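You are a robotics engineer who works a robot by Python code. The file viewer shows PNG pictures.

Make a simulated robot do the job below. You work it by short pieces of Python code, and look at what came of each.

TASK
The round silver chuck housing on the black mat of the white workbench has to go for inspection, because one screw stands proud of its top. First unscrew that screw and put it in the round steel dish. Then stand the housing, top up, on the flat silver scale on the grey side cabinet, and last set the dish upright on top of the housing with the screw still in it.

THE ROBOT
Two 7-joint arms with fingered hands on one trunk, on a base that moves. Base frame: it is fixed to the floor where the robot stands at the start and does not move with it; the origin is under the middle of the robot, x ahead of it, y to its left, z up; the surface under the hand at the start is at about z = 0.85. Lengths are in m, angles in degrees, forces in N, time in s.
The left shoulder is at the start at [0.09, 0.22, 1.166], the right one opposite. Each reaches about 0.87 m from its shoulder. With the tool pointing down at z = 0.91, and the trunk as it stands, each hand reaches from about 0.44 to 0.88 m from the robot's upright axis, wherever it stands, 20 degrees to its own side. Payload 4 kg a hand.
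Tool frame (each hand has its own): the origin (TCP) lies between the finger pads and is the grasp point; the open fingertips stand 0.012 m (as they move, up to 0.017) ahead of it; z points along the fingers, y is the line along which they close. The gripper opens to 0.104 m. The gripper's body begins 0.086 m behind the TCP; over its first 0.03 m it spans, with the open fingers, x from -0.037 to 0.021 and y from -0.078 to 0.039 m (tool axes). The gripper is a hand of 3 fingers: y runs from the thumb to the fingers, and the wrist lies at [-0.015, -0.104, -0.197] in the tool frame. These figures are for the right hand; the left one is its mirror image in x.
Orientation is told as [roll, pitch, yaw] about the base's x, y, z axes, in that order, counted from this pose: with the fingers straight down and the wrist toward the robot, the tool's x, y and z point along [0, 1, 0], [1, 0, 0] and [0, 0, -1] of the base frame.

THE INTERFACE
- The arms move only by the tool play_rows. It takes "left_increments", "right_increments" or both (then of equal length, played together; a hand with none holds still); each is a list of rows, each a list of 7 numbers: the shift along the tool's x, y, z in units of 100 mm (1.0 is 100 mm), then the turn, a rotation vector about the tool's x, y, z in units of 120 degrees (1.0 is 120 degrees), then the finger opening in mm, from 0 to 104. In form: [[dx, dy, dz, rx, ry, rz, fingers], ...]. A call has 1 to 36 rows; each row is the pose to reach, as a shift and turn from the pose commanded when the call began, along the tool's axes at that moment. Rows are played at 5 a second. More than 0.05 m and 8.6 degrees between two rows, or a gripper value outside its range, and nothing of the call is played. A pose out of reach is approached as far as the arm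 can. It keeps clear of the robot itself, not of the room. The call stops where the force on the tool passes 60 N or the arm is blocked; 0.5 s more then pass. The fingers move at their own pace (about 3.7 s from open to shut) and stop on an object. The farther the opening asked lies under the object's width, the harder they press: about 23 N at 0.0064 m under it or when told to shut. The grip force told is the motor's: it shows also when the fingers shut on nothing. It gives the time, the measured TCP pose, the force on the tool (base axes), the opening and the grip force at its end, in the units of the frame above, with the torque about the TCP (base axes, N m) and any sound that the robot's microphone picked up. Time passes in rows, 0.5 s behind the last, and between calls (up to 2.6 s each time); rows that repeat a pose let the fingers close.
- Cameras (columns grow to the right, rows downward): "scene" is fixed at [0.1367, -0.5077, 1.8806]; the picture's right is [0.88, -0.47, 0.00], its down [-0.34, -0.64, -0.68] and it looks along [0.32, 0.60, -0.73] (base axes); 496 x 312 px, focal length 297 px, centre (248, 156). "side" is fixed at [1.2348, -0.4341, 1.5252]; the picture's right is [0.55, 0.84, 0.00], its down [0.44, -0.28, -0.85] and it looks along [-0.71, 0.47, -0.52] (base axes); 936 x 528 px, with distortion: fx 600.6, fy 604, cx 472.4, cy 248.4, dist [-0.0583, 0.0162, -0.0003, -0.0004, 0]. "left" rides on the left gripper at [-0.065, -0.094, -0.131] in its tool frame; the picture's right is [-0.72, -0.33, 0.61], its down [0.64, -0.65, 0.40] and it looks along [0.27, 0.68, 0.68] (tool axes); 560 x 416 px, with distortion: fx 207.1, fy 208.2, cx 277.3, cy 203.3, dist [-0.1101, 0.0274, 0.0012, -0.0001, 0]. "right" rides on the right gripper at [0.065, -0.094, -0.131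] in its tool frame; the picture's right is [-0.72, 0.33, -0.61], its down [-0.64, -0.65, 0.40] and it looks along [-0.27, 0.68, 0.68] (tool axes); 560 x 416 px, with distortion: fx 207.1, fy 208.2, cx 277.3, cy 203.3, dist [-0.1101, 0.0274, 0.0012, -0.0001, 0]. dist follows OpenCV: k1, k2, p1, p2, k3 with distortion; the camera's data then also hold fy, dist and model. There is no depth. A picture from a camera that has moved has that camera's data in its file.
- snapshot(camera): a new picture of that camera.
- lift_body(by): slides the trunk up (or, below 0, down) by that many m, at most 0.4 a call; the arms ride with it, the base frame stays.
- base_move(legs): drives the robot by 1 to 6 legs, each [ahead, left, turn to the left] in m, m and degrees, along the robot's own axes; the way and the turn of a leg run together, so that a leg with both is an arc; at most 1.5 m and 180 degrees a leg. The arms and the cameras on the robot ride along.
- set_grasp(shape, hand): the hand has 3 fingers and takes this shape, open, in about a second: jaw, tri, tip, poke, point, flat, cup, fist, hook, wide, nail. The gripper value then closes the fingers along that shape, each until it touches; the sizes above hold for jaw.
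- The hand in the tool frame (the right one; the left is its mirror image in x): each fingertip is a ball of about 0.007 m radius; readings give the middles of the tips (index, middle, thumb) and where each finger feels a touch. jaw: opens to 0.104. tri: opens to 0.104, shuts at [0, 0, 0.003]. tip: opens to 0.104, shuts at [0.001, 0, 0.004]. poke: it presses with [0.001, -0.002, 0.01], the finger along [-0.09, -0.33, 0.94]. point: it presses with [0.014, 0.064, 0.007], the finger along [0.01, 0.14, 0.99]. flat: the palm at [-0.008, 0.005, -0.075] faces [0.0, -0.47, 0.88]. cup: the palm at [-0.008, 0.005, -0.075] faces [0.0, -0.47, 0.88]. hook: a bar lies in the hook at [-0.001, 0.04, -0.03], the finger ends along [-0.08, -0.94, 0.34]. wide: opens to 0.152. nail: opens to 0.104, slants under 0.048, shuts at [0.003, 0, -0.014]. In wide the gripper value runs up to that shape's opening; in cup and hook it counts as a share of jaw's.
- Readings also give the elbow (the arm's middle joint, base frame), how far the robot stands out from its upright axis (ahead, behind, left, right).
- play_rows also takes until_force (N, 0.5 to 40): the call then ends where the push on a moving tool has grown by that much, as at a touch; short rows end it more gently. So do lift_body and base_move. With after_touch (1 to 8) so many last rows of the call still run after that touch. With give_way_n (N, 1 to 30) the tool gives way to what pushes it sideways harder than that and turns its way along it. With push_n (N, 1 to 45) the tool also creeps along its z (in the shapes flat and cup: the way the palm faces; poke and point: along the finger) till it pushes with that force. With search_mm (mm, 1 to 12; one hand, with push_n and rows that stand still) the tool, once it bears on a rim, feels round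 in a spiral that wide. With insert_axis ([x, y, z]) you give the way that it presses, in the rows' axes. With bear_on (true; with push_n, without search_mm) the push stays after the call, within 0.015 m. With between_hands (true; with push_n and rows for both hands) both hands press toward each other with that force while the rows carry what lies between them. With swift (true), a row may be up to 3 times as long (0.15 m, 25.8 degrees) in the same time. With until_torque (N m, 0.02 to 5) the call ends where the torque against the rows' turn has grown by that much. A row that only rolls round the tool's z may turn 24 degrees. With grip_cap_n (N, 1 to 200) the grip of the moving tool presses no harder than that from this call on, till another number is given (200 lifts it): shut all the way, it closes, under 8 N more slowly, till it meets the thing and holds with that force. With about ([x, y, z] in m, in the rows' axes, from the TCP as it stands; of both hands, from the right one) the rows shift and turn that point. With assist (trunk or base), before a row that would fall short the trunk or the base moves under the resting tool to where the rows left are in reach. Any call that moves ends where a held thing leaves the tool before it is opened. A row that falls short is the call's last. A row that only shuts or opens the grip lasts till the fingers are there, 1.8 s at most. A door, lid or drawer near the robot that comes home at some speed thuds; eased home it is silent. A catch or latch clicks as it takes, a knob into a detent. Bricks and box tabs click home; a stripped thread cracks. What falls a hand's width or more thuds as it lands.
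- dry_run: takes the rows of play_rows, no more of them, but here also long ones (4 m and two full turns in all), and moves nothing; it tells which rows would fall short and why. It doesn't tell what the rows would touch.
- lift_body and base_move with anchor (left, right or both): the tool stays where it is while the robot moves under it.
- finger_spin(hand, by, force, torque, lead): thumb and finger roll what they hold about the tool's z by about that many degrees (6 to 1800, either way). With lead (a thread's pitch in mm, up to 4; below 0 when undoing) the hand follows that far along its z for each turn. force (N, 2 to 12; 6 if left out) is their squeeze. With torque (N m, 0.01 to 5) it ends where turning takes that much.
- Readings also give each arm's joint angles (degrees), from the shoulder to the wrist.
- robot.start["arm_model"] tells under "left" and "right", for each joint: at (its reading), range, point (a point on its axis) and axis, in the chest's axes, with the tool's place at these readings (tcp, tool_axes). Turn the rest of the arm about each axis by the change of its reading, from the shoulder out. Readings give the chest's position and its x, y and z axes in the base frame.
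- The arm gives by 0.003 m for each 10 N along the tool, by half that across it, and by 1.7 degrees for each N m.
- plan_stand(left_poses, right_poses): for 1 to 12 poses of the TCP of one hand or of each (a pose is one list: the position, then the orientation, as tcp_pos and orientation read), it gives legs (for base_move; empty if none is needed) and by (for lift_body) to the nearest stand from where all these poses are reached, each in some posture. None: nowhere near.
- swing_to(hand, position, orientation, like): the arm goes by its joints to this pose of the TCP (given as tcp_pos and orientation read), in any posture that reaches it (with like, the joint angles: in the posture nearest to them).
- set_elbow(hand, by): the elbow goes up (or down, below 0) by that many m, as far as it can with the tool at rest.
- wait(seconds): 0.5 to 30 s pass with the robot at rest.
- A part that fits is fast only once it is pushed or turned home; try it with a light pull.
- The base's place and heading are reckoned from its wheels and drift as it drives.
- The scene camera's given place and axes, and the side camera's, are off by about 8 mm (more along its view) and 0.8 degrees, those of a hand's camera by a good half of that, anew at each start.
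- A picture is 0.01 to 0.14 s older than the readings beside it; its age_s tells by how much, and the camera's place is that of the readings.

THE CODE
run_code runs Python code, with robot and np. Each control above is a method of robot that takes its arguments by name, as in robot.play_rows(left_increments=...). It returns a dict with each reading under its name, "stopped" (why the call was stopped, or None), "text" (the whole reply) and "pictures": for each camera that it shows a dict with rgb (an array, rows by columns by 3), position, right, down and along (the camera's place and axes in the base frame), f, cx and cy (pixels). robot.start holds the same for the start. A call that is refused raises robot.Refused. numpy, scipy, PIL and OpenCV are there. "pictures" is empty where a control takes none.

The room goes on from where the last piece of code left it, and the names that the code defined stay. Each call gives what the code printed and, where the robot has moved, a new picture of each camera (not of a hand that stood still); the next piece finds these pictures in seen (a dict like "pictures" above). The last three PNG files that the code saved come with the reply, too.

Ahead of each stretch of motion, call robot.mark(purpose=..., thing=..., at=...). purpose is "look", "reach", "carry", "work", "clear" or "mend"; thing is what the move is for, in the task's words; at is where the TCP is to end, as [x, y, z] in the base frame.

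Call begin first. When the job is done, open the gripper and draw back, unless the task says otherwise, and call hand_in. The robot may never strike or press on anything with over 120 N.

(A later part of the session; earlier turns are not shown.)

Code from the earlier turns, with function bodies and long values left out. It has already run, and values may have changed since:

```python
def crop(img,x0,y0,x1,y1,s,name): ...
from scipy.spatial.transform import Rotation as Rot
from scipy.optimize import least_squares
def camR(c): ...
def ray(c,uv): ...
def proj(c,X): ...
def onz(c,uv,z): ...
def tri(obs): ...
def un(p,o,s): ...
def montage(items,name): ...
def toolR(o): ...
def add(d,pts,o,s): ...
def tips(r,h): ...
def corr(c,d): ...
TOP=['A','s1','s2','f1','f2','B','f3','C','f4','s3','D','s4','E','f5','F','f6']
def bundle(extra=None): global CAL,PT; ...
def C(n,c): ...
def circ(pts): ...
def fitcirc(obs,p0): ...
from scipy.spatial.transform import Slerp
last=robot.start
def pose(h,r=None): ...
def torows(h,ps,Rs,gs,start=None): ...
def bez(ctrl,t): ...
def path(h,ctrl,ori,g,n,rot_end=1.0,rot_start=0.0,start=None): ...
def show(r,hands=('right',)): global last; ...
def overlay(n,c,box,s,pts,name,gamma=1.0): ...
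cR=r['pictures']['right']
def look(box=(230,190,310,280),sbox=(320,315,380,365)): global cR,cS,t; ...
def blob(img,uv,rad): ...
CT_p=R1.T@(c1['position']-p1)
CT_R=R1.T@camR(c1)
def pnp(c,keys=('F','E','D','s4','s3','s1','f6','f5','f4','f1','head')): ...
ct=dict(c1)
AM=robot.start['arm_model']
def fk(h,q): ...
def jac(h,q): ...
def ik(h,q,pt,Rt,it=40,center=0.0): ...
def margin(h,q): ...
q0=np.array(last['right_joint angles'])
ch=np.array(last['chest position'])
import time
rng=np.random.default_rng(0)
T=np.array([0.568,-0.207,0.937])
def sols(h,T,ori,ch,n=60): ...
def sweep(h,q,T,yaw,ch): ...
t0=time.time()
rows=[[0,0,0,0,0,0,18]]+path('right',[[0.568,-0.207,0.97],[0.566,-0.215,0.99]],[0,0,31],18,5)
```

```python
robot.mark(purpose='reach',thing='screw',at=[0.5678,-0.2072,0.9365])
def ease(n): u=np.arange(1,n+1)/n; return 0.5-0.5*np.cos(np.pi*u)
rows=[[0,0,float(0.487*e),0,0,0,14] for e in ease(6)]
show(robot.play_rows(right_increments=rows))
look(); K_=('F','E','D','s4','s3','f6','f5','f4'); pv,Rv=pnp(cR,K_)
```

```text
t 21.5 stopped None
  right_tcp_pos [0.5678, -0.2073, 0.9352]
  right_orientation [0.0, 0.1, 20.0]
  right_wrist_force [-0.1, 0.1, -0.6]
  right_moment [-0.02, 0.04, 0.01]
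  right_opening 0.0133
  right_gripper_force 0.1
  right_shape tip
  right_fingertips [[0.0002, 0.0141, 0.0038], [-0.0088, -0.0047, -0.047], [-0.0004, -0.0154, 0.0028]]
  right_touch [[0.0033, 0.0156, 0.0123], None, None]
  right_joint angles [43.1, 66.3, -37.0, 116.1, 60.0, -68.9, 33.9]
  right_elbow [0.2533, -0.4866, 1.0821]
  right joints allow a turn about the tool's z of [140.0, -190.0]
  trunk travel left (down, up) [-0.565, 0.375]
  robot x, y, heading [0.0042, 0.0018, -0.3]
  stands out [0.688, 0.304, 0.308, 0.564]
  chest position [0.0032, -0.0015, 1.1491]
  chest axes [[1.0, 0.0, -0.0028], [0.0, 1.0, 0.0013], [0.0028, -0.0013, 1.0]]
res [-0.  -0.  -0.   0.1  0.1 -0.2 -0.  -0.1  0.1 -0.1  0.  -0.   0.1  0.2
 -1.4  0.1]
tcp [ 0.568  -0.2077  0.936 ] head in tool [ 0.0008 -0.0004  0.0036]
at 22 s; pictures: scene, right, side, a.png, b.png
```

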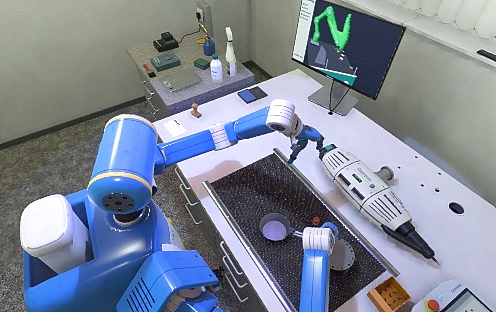

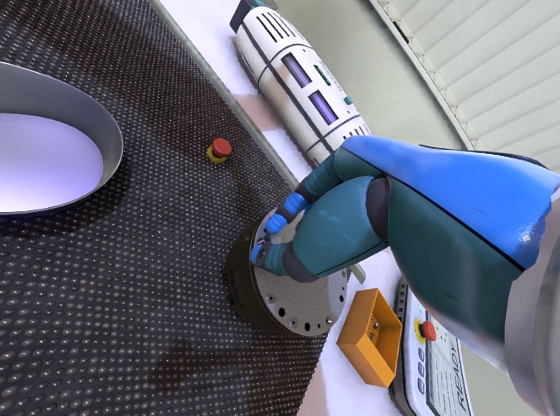

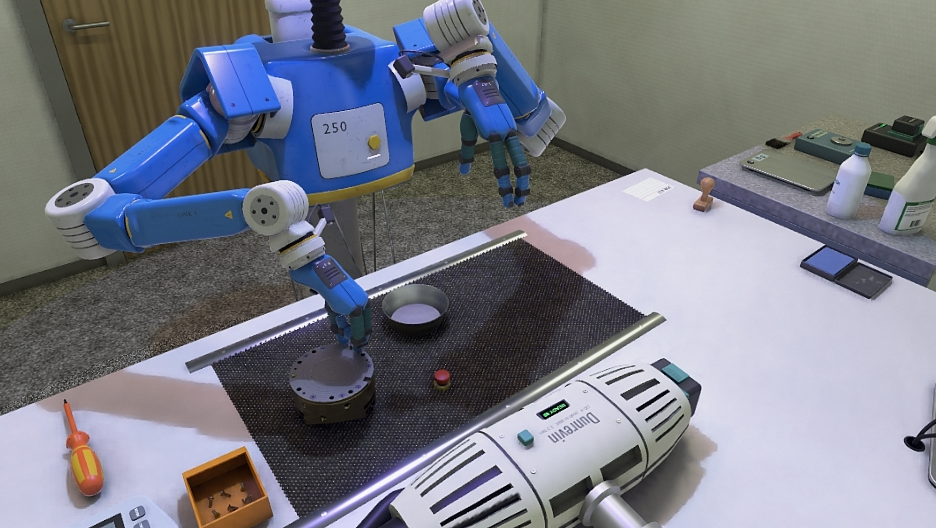

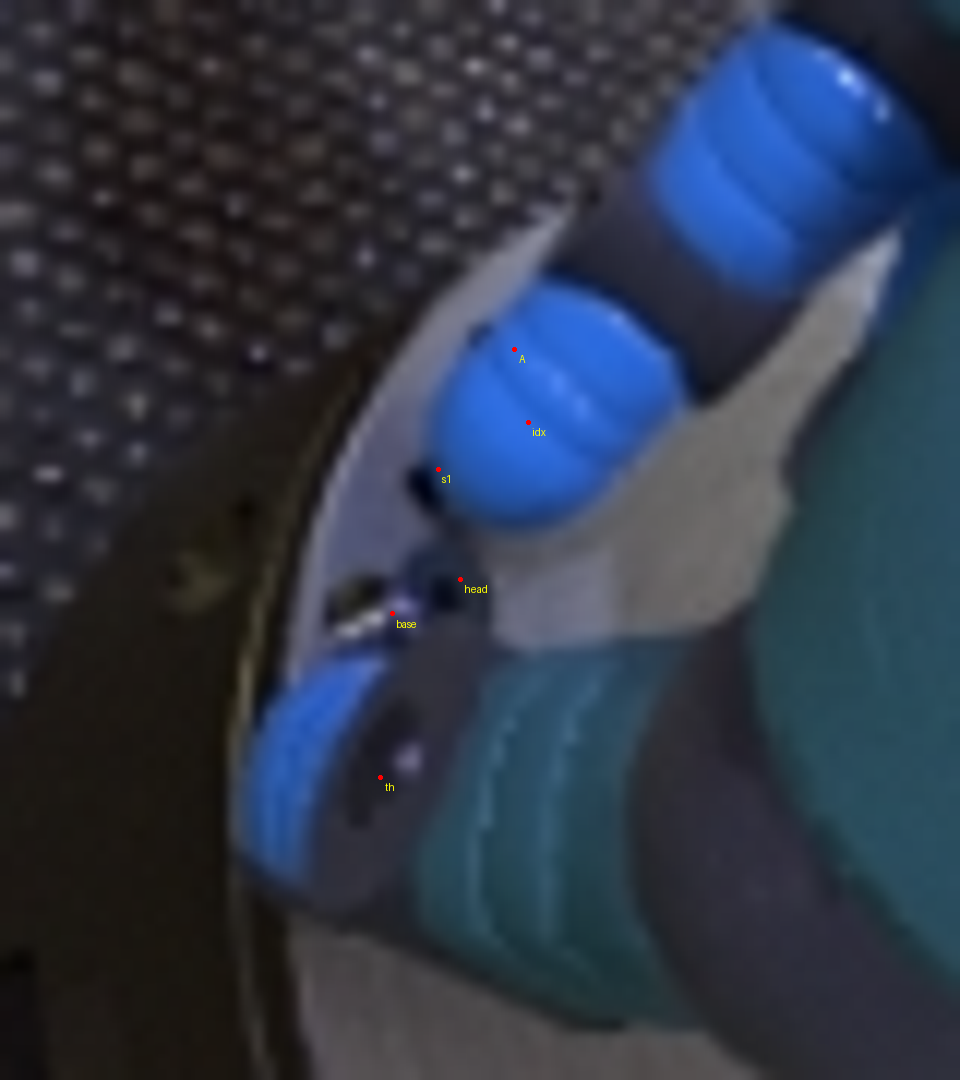

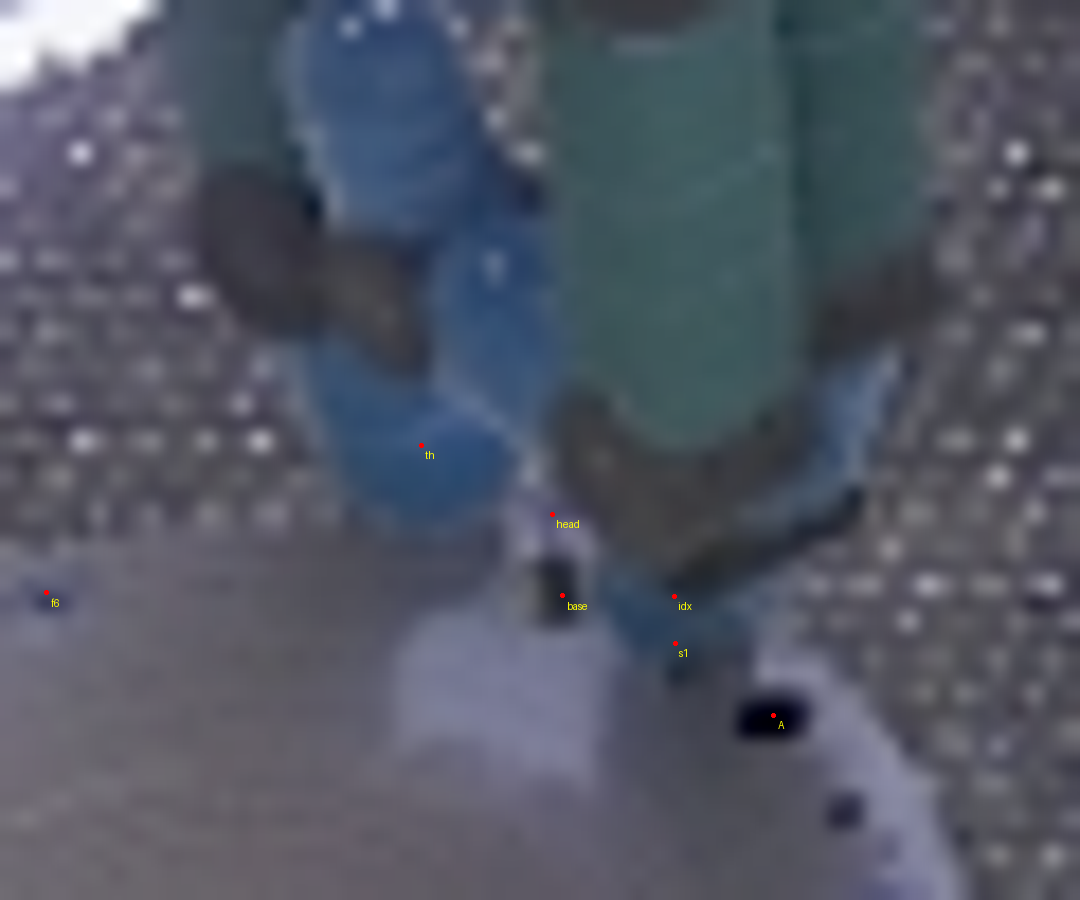

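```python
robot.mark(purpose='work',thing='screw',at=[0.5678,-0.2072,0.937])
r=robot.finger_spin(hand='right',by=-540,force=5,lead=-0.5); show(r)
look(); pv,Rv=pnp(cR,K_)
```

```text
t 37.4 stopped the grip shut on nothing
  right_tcp_pos [0.5675, -0.2076, 0.9428]
  right_orientation [-0.1, 0.5, 10.2]
  right_wrist_force [-0.6, -0.2, 3.3]
  right_mean force [-0.01, 0.04, 2.04]
  right_moment [-0.01, 0.01, 0.02]
  right_opening 0.0
  right_gripper_force 5.5
  right_shape tip
  right_fingertips [[0.001, 0.0032, 0.0052], [-0.009, -0.0039, -0.0506], [-0.001, -0.0074, 0.0037]]
  right_joint angles [79.4, 78.1, -82.5, 118.9, 61.6, -54.2, 60.5]
  right_elbow [0.2682, -0.4842, 1.2143]
  trunk travel left (down, up) [-0.564, 0.376]
  robot x, y, heading [0.0042, 0.0018, -0.3]
  stands out [0.688, 0.304, 0.308, 0.558]
  chest position [0.0035, -0.0009, 1.1478]
  chest axes [[1.0, 0.0, -0.0025], [0.0, 1.0, 0.0011], [0.0025, -0.0011, 1.0]]
  fingers rolled -170.0
  strokes 2
res [ 0.  -0.  -0.   0.1  0.1 -0.2  0.1 -0.   0.  -0.1  0.  -0.1 -0.1  0.2
 -1.7  2.9]
tcp [ 0.5679 -0.2068  0.9418] head in tool [-0.0002 -0.0005  0.0094]
at 37 s; pictures: scene, right, side, a.png, b.png
```

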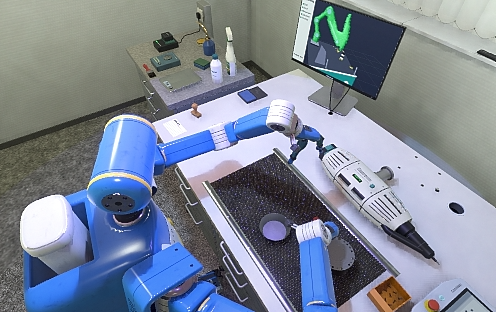

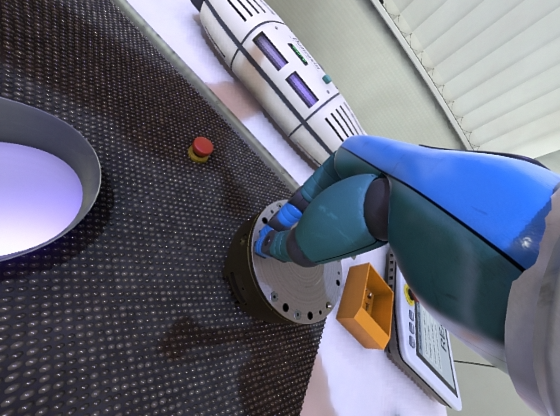

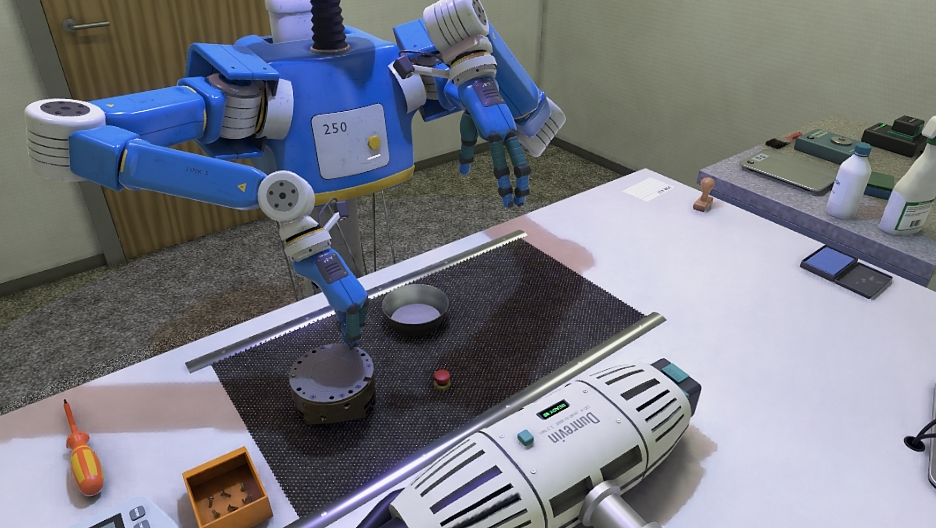

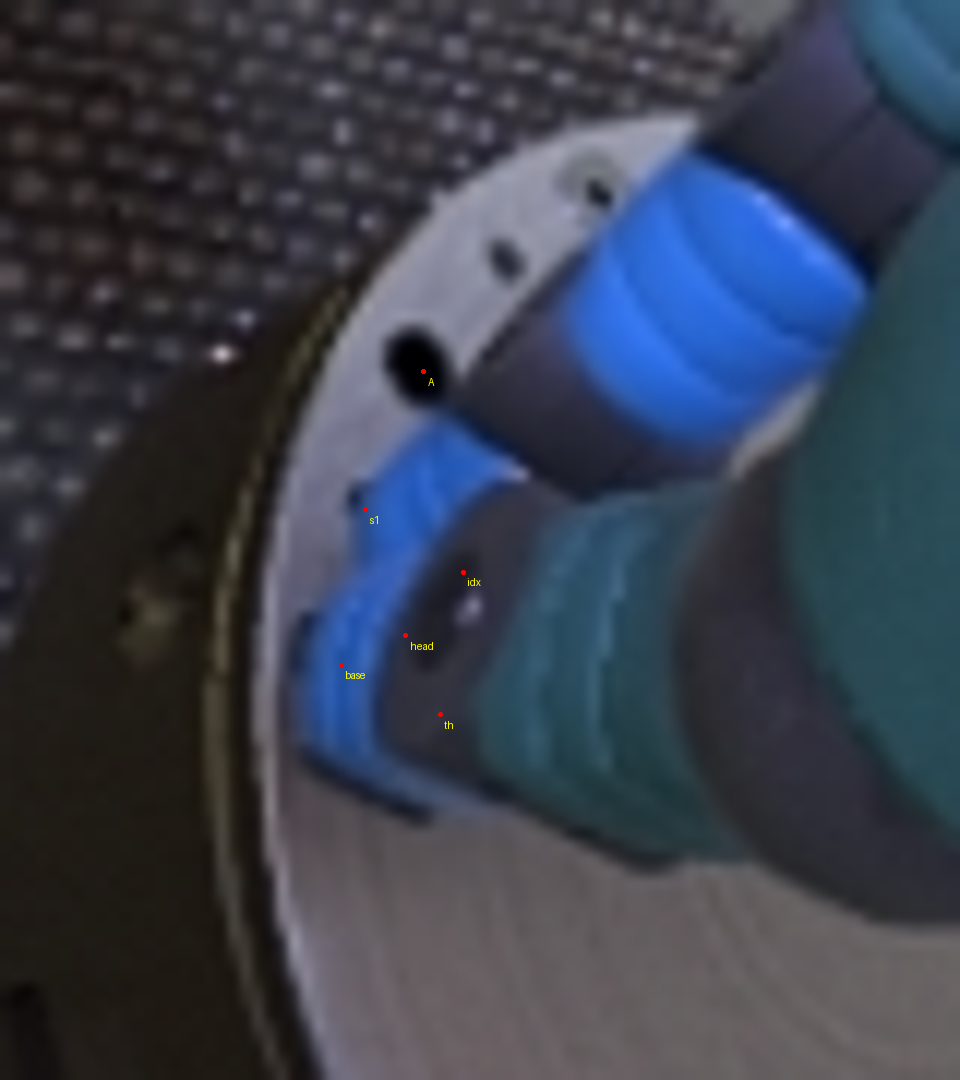

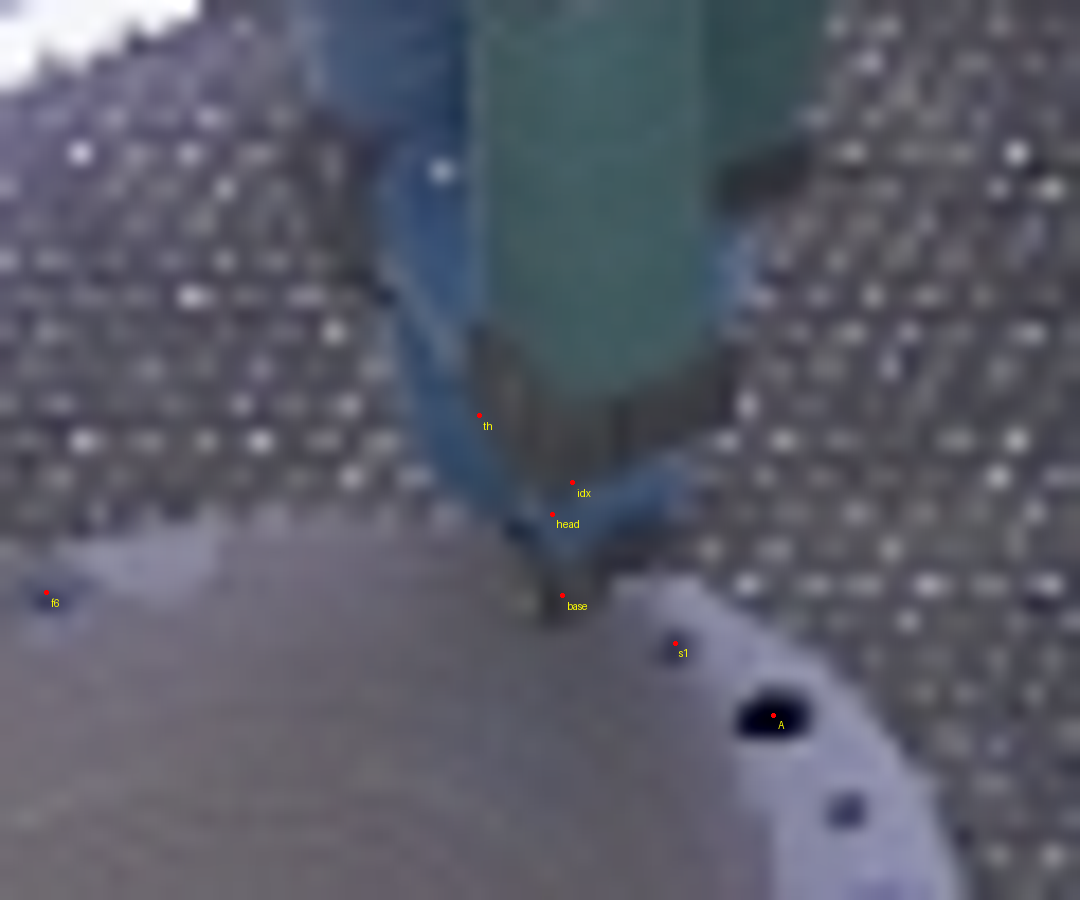

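```python
robot.mark(purpose='mend',thing='screw',at=[0.5678,-0.2072,0.9365])
show(robot.play_rows(right_increments=[[0,0,0,0,0,0,16]],grip_cap_n=5))
look(); K_=('F','E','D','s4','s3','f6','f5'); pv,Rv=pnp(cR,K_)
def camfrom(p,R):
    c=dict(cR); c['position']=p+R@CT_p; c['right'],c['down'],c['along']=(R@CT_R).T; return c
cv_=camfrom(pv,Rv)
for dz in (0,.0005,.001): print(dz,(proj(cv_,PT['head']+[0,0,dz])[0]+.5-[230,190])*12)
```

```text
t 38.4 stopped None
  right_tcp_pos [0.5667, -0.2064, 0.9411]
  right_orientation [-0.1, 0.5, 10.2]
  right_wrist_force [0.1, -0.7, 0.0]
  right_mean force [0.07, 0.29, 1.07]
  right_moment [0.0, 0.0, 0.03]
  right_opening 0.0162
  right_gripper_force 0.0
  right_shape tip
  right_fingertips [[-0.0002, 0.0146, 0.0038], [-0.0088, -0.0046, -0.0469], [0.0003, -0.0151, 0.0027]]
  right_joint angles [79.3, 78.1, -82.5, 119.0, 61.5, -54.1, 60.5]
  right_elbow [0.2701, -0.4804, 1.2142]
  right joints allow a turn about the tool's z of [130.0, -200.0]
  trunk travel left (down, up) [-0.564, 0.376]
  robot x, y, heading [0.0042, 0.0018, -0.3]
  stands out [0.688, 0.304, 0.308, 0.559]
  chest position [0.0038, -0.0011, 1.1477]
  chest axes [[1.0, 0.0, -0.0028], [0.0, 1.0, 0.0012], [0.0028, -0.0012, 1.0]]
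res [-0.   0.   0.   0.  -0.  -0.1 -0.  -0.2  0.5  5.3 -0.1  0.1  0.  -0.1]
tcp [ 0.5679 -0.2074  0.9412] head in tool [ 0.0004 -0.0004  0.0088]
0 [401.7742 619.009 ]
0.0005 [406.0442 616.9995]
0.001 [410.3326 614.981 ]
at 38 s; pictures: scene, right, side, a.png, b.png
```

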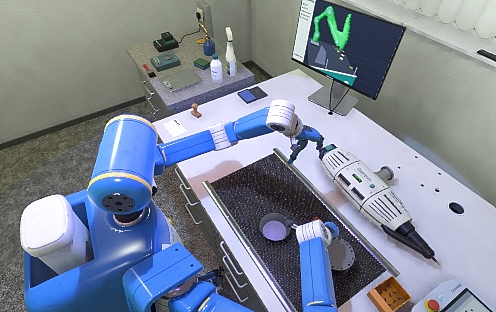

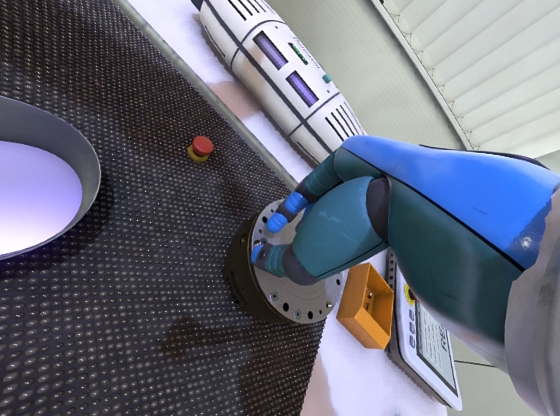

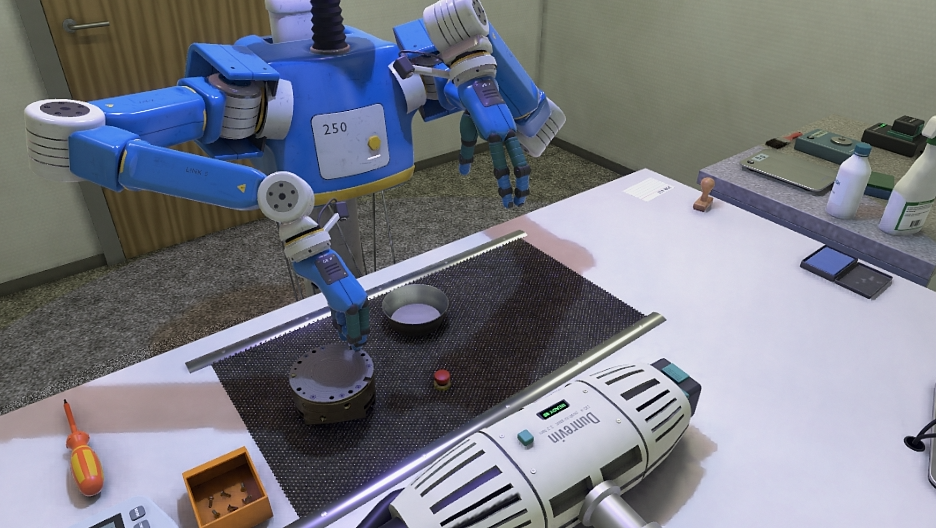

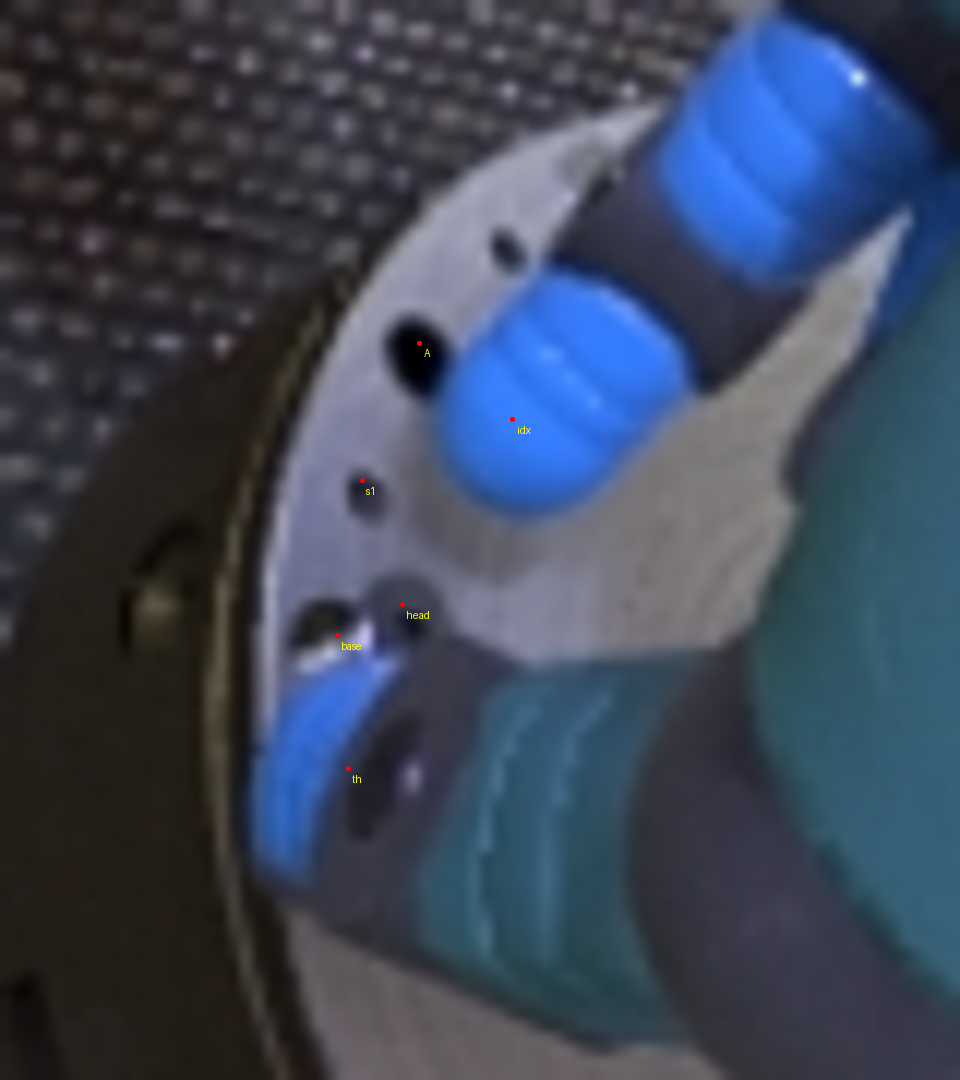

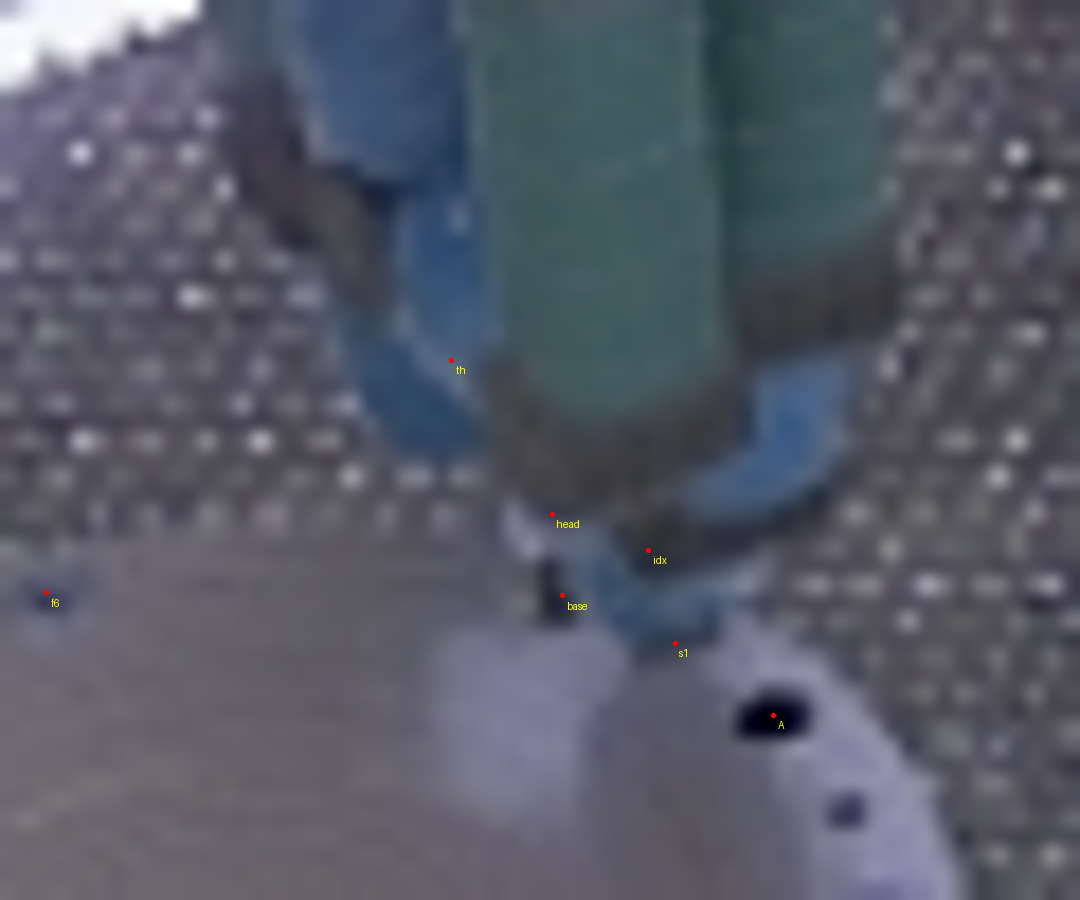

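```python
AX=np.array([0.5675,-0.2072])
robot.mark(purpose='work',thing='screw',at=[0.5675,-0.2072,0.9365])
n=6; e_=np.array([.1,.28,.49,.70,.89,1]); Rb=toolR([0,0,-30]); Ra=pose('right')[1]
sl=Slerp([0,1],Rot.from_matrix([Ra,Rb])); tgt=np.r_[AX,0.9366]
rows=torows('right',[pv+(tgt-pv)*e for e in e_],sl(e_).as_matrix(),[16]*n,start=(pv,Ra))
show(robot.play_rows(right_increments=rows))
look(); pv,Rv=pnp(cR,('F','E','A','s4','s2','f1','f5'))
def prof(total,vmax,ramp=2):
    n=int(np.ceil(abs(total)/vmax))+ramp
    v=np.minimum(1,np.minimum(np.arange(1,n+1),np.arange(n,0,-1))/(ramp+1)); return np.cumsum(v)/v.sum()
print(robot.dry_run(right_increments=[[0,0,0,0,0,float(-180*e/120),0] for e in prof(180,10)])['text'])
```

```text
t 40.1 stopped None
  right_tcp_pos [0.5673, -0.2073, 0.9362]
  right_orientation [0.2, -0.1, -30.4]
  right_wrist_force [-1.8, -0.4, 1.4]
  right_moment [0.01, -0.01, -0.02]
  right_opening 0.0163
  right_gripper_force 0.0
  right_shape tip
  right_fingertips [[-0.0002, 0.0146, 0.0038], [-0.0088, -0.0046, -0.0469], [0.0003, -0.0151, 0.0027]]
  right_touch [[0.0029, 0.0168, 0.0131], None, None]
  right_joint angles [80.1, 66.6, -81.2, 118.0, 54.5, -85.2, 103.4]
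  right_elbow [0.3184, -0.4439, 1.2019]
  right joints allow a turn about the tool's z of [90.0, -240.0]
  trunk travel left (down, up) [-0.564, 0.376]
  robot x, y, heading [0.0042, 0.0018, -0.3]
  stands out [0.688, 0.304, 0.308, 0.517]
  chest position [0.0036, -0.0025, 1.1506]
  chest axes [[1.0, 0.0, -0.003], [0.0, 1.0, 0.0011], [0.003, -0.0011, 1.0]]
res [ 6.   0.  -2.9 -3.6  0.1  1.2  0.6 -2.8 -0.4  0.1  0.1 -0.6 -1.3  7.9]
tcp [ 0.574  -0.2124  0.9271] head in tool [ 0.0012 -0.0084 -0.0053]
every row is in reach
right fingertips at the last pose, as now bent (base frame): [[0.555, -0.199, 0.933], [0.576, -0.201, 0.984], [0.581, -0.214, 0.934]]
at 40 s; pictures: scene, right, side, a.png, b.png
```

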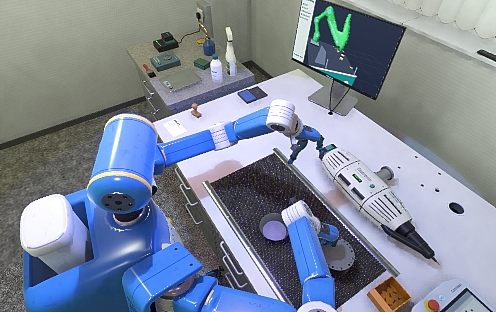

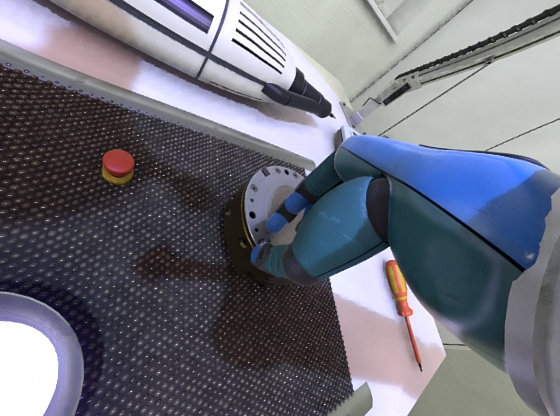

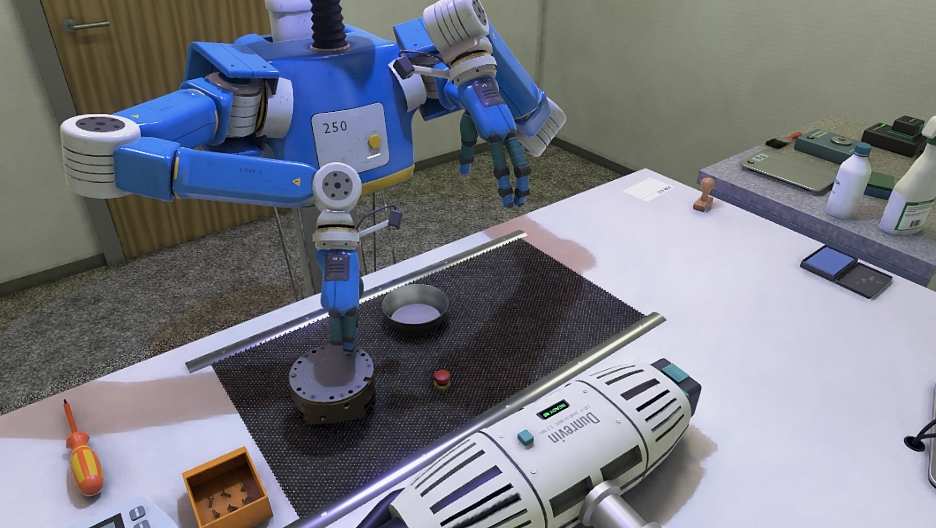

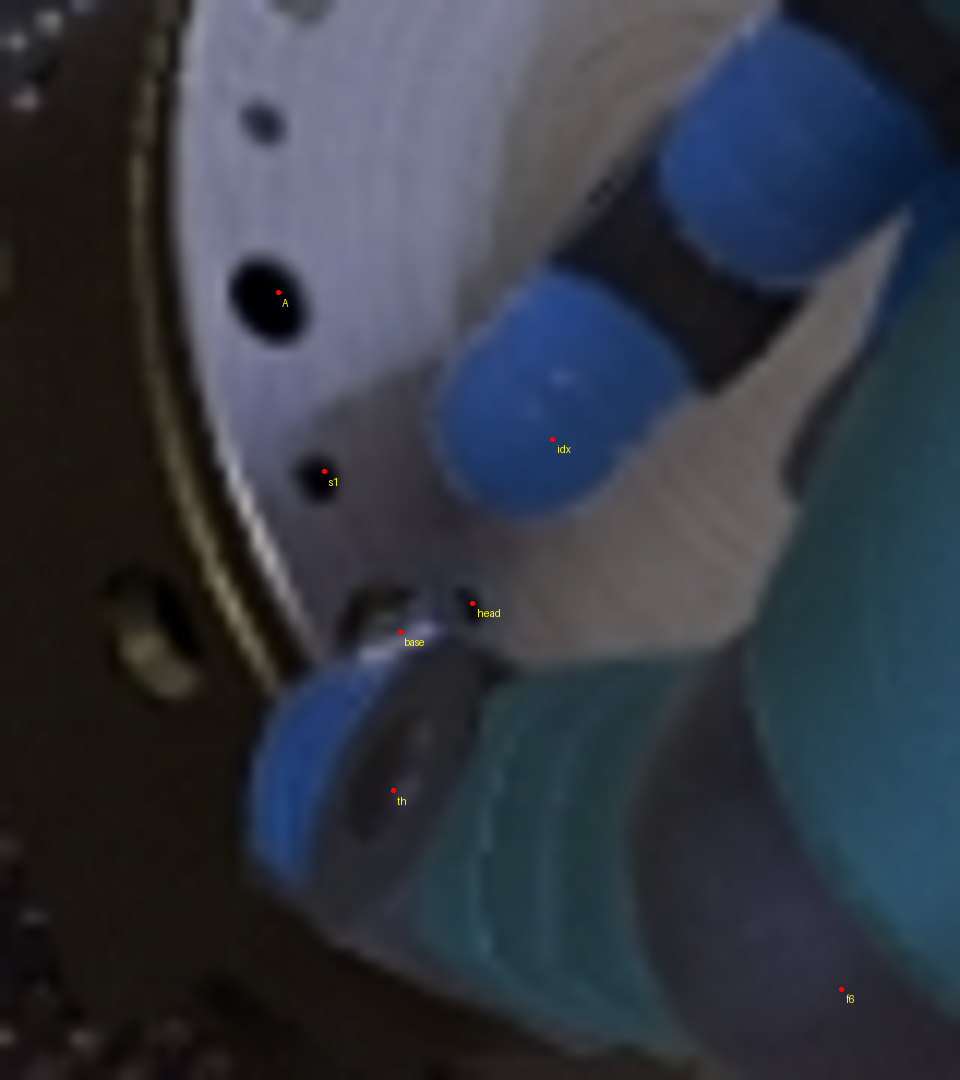

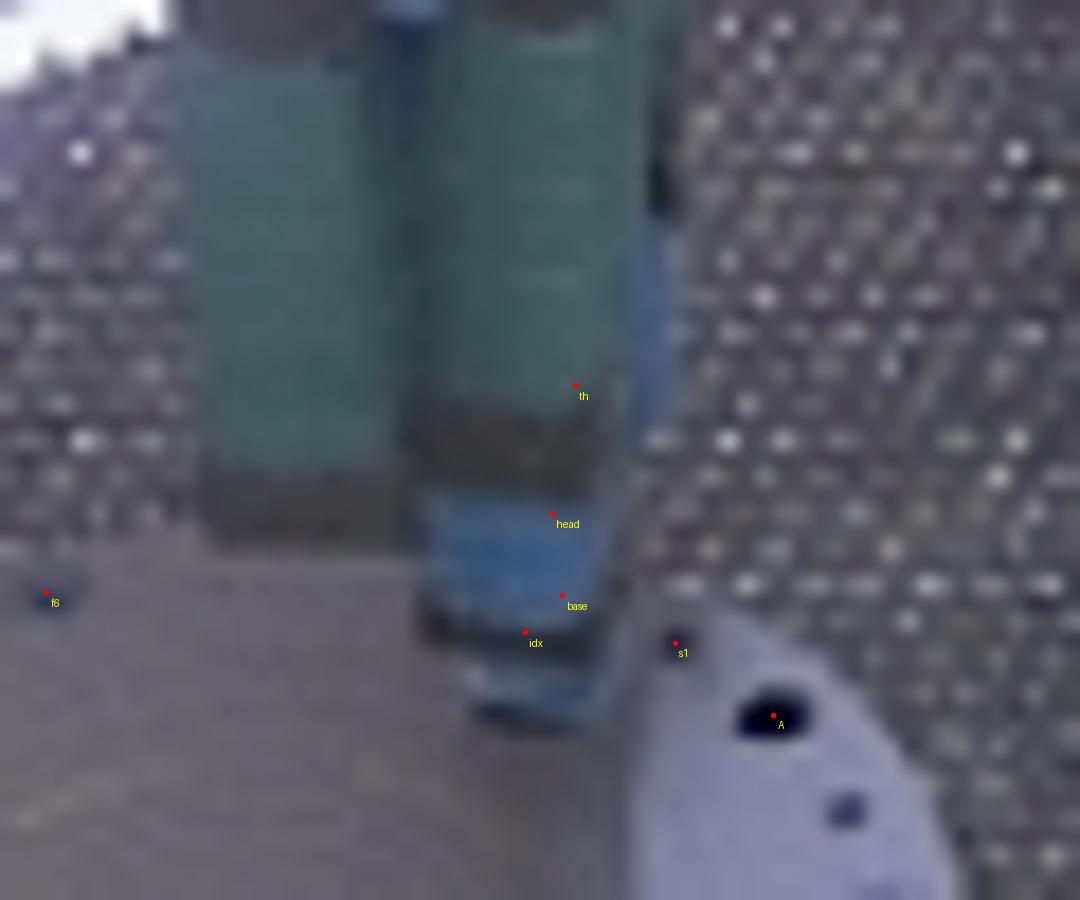

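```python
def pnp2(c,verbose=True):
    c=C('right',c); rad=dict(F=6,E=6,D=5,A=6,B=5,C=5); img=c['rgb'].astype(float); ks=[];uvs=[]
    for k in TOP:
        u0=proj(c,PT[k])[0]; r_=rad.get(k,3)
        if not(12<u0[0]<548 and 12<u0[1]<404): continue
        try: u=blob(c['rgb'],u0,r_)
        except Exception: continue
        a=np.linspace(0,2*np.pi,12,endpoint=False); ring=img[np.round(u[1]+r_*np.sin(a)).astype(int),np.round(u[0]+r_*np.cos(a)).astype(int)]
        if np.linalg.norm(u-u0)<4.5 and (ring[:,0]>0.85*ring[:,1]).all() and ring.mean(1).min()>img[int(round(u[1])),int(round(u[0]))].mean()+12: ks.append(k);uvs.append(u)
    X=np.array([PT[k] for k in ks]); uv=np.array(uvs)
    s=least_squares(lambda d:np.r_[(proj(corr(c,d),X)-uv).ravel()/.2,d[3:]/.002,d[:3]/.002],np.zeros(6),loss='soft_l1',x_scale=.001)
    c2=corr(c,s.x); R=camR(c2)@CT_R.T; p=c2['position']-R@CT_p
    if verbose: print('pnp',ks,'maxres',np.abs(s.fun[:-6]*.2).max().round(1),'tcp',p,'orig head in tool',R.T@(PT['head']-p))
    return p,R
pv,Rv=pnp2(cR)
print([onz(ct,un((468,607),(230,190),12),z) for z in (.003,.0035)])
def brief(r,h='right'):
    global last; last=r
    print('t',r['time_s'],r['stopped'],{k[len(h)+1:]:r[k] for k in r if k.startswith(h) and k[len(h)+1:] not in('shape',)},r.get('sound',''))
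d=Rv.T@(np.r_[AX,0.9367]-pv); print(d)
if np.abs(d).max()<0.002:
    brief(robot.play_rows(right_increments=[list(map(float,d*10))+[0,0,0,16],list(map(float,d*10))+[0,0,0,0]],grip_cap_n=5))
    look(); pv,Rv=pnp2(cR)
```

```text
pnp ['A', 's1', 's2', 'f1', 'f2', 'B'] maxres 0.4 tcp [ 0.5685 -0.2067  0.9356] orig head in tool [-0.0009 -0.0008  0.0032]
[array([-0.001 , -0.0004,  0.003 ]), array([-0.0012, -0.0001,  0.0035])]
[-0.0009 -0.0006 -0.0011]
t 41.6 None {'tcp_pos': [0.5672, -0.2057, 0.9384], 'orientation': [0.1, -0.1, -30.2], 'wrist_force': [1.1, -0.2, 1.8], 'moment': [-0.02, -0.01, -0.01], 'opening': 0.0027, 'gripper_force': 5.1, 'fingertips': [[0.0009, 0.0068, 0.004], [-0.009, -0.0035, -0.0522], [-0.0001, -0.0082, 0.0015]], 'touch': [[-0.0004, 0.0032, 0.0059], None, [-0.0002, -0.0039, 0.007]], 'joint angles': [80.3, 66.8, -81.0, 118.2, 54.6, -85.3, 103.3], 'elbow': [0.3188, -0.4463, 1.1981], "joints allow a turn about the tool's z of": [90.0, -240.0]} 
pnp ['A', 's1', 's2', 'f1', 'f2', 'B', 'f3'] maxres 0.5 tcp [ 0.5676 -0.2067  0.9382] orig head in tool [-0.0004 -0.      0.0058]
at 42 s; pictures: scene, right, side, a.png, b.png
```

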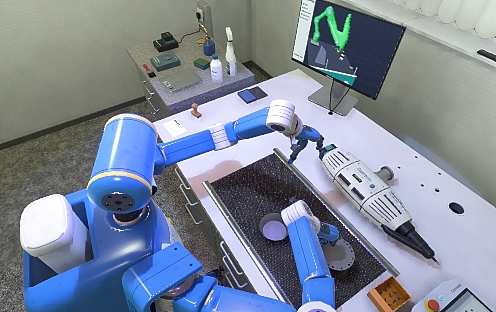

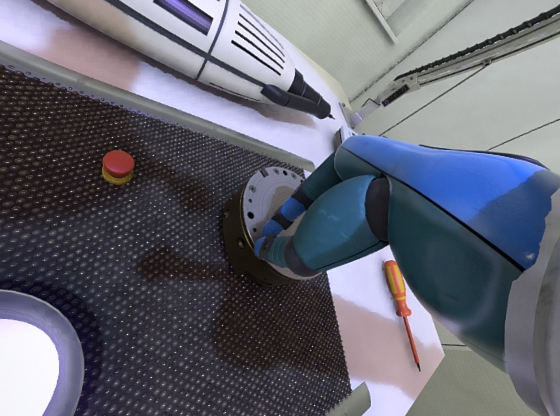

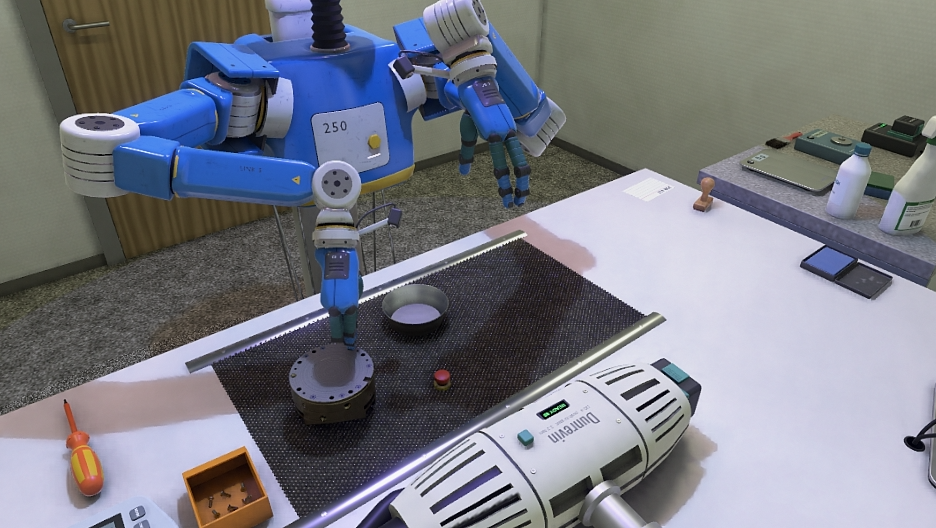

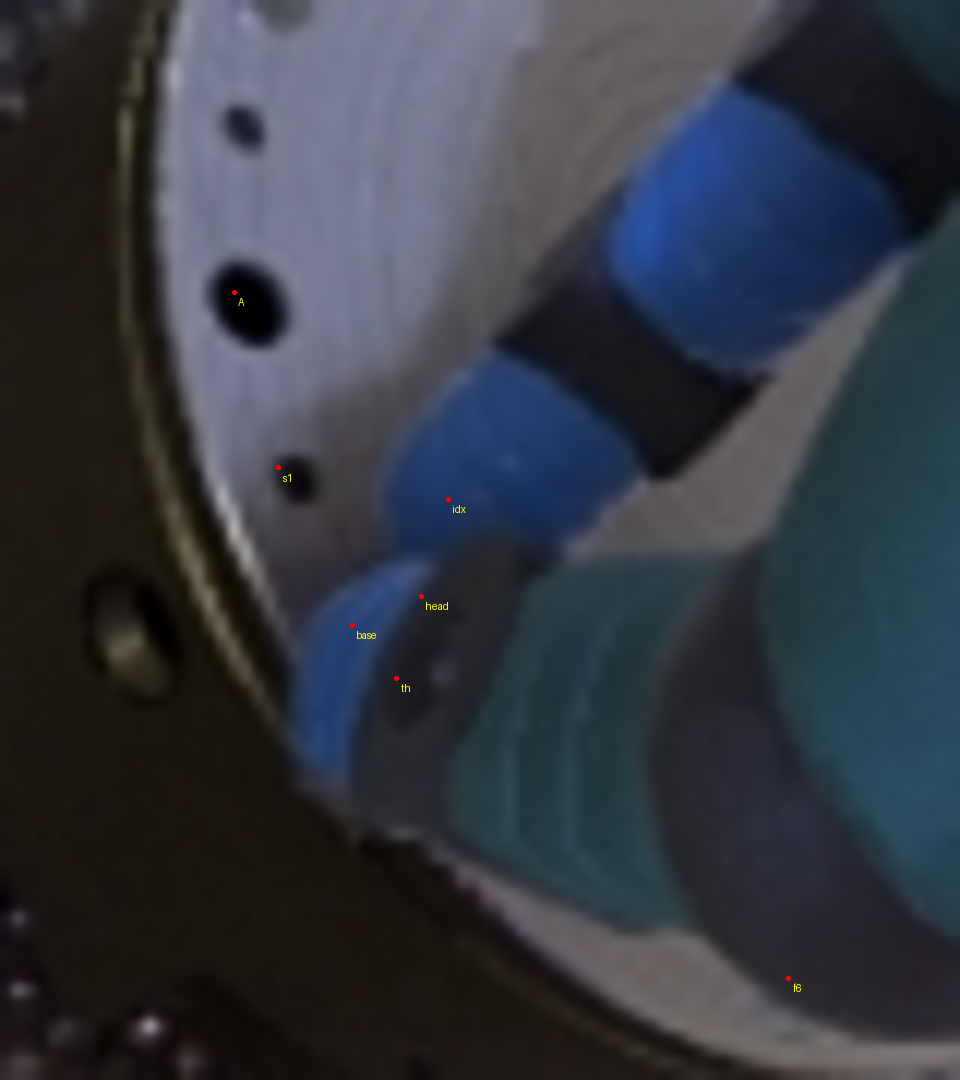

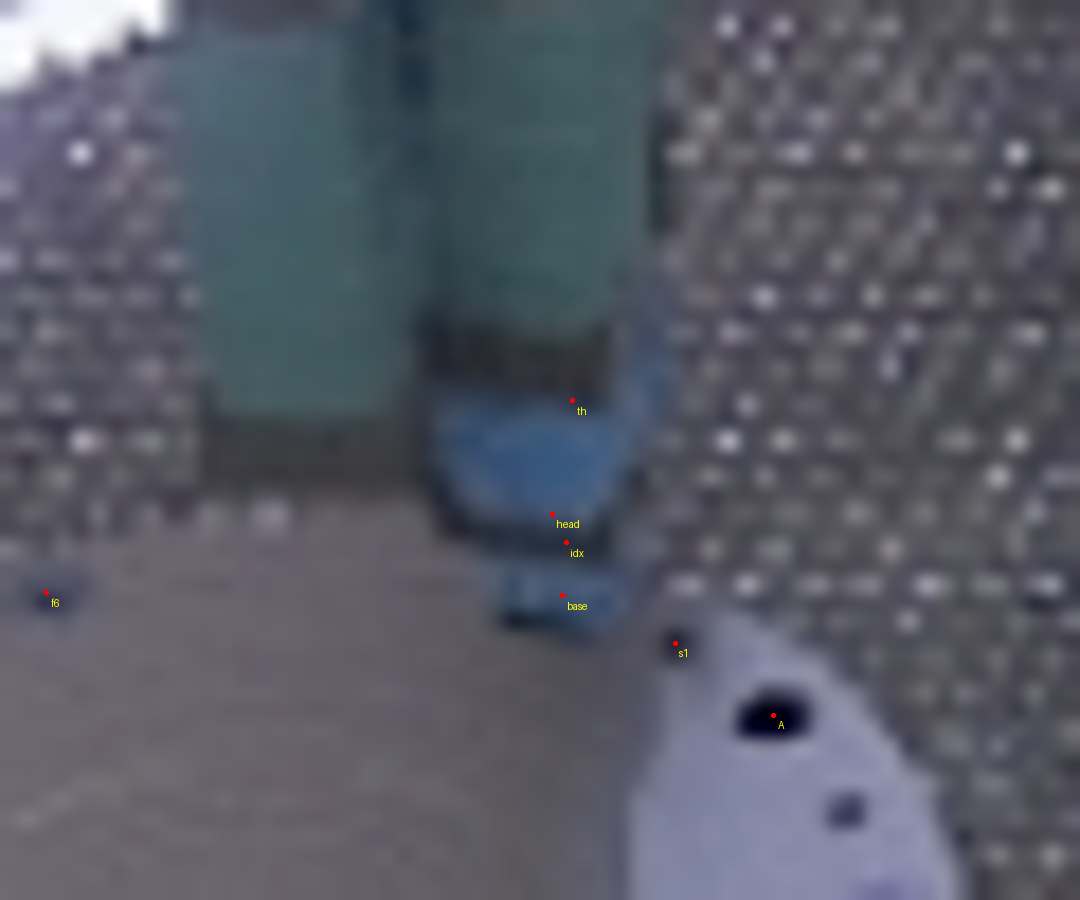

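```python
e_=prof(180,10)
rows=[[0,0,float(0.012*min(1,(i+1)/2)-0.002*e),0,0,float(-180*e/120),0] for i,e in enumerate(e_)]
brief(robot.play_rows(right_increments=rows,until_torque=0.25))
look(); pv,Rv=pnp2(cR)
```

```text
t 46.0 None {'tcp_pos': [0.5653, -0.2069, 0.9399], 'orientation': [-0.5, 0.1, 149.6], 'wrist_force': [-2.4, 0.6, 5.6], 'moment': [0.01, 0.0, 0.03], 'opening': 0.0008, 'gripper_force': 4.9, 'fingertips': [[0.0015, 0.0044, 0.004], [-0.0088, -0.0017, -0.0571], [0.0009, -0.0049, 0.0015]], 'touch': [None, None, [0.0013, -0.0017, 0.0061]], 'joint angles': [77.3, 50.6, -71.9, 65.5, 123.4, -104.1, -116.4], 'elbow': [0.3694, -0.3797, 1.157], "joints allow a turn about the tool's z of": [270.0, -60.0]} 
pnp ['A', 's1', 's2', 'f1', 'f2', 'f3', 's4', 'E', 'f5', 'F', 'f6'] maxres 1.1 tcp [ 0.5661 -0.2068  0.9407] orig head in tool [-0.0003 -0.0012  0.0083]
at 46 s; pictures: scene, right, side, a.png, b.png
```

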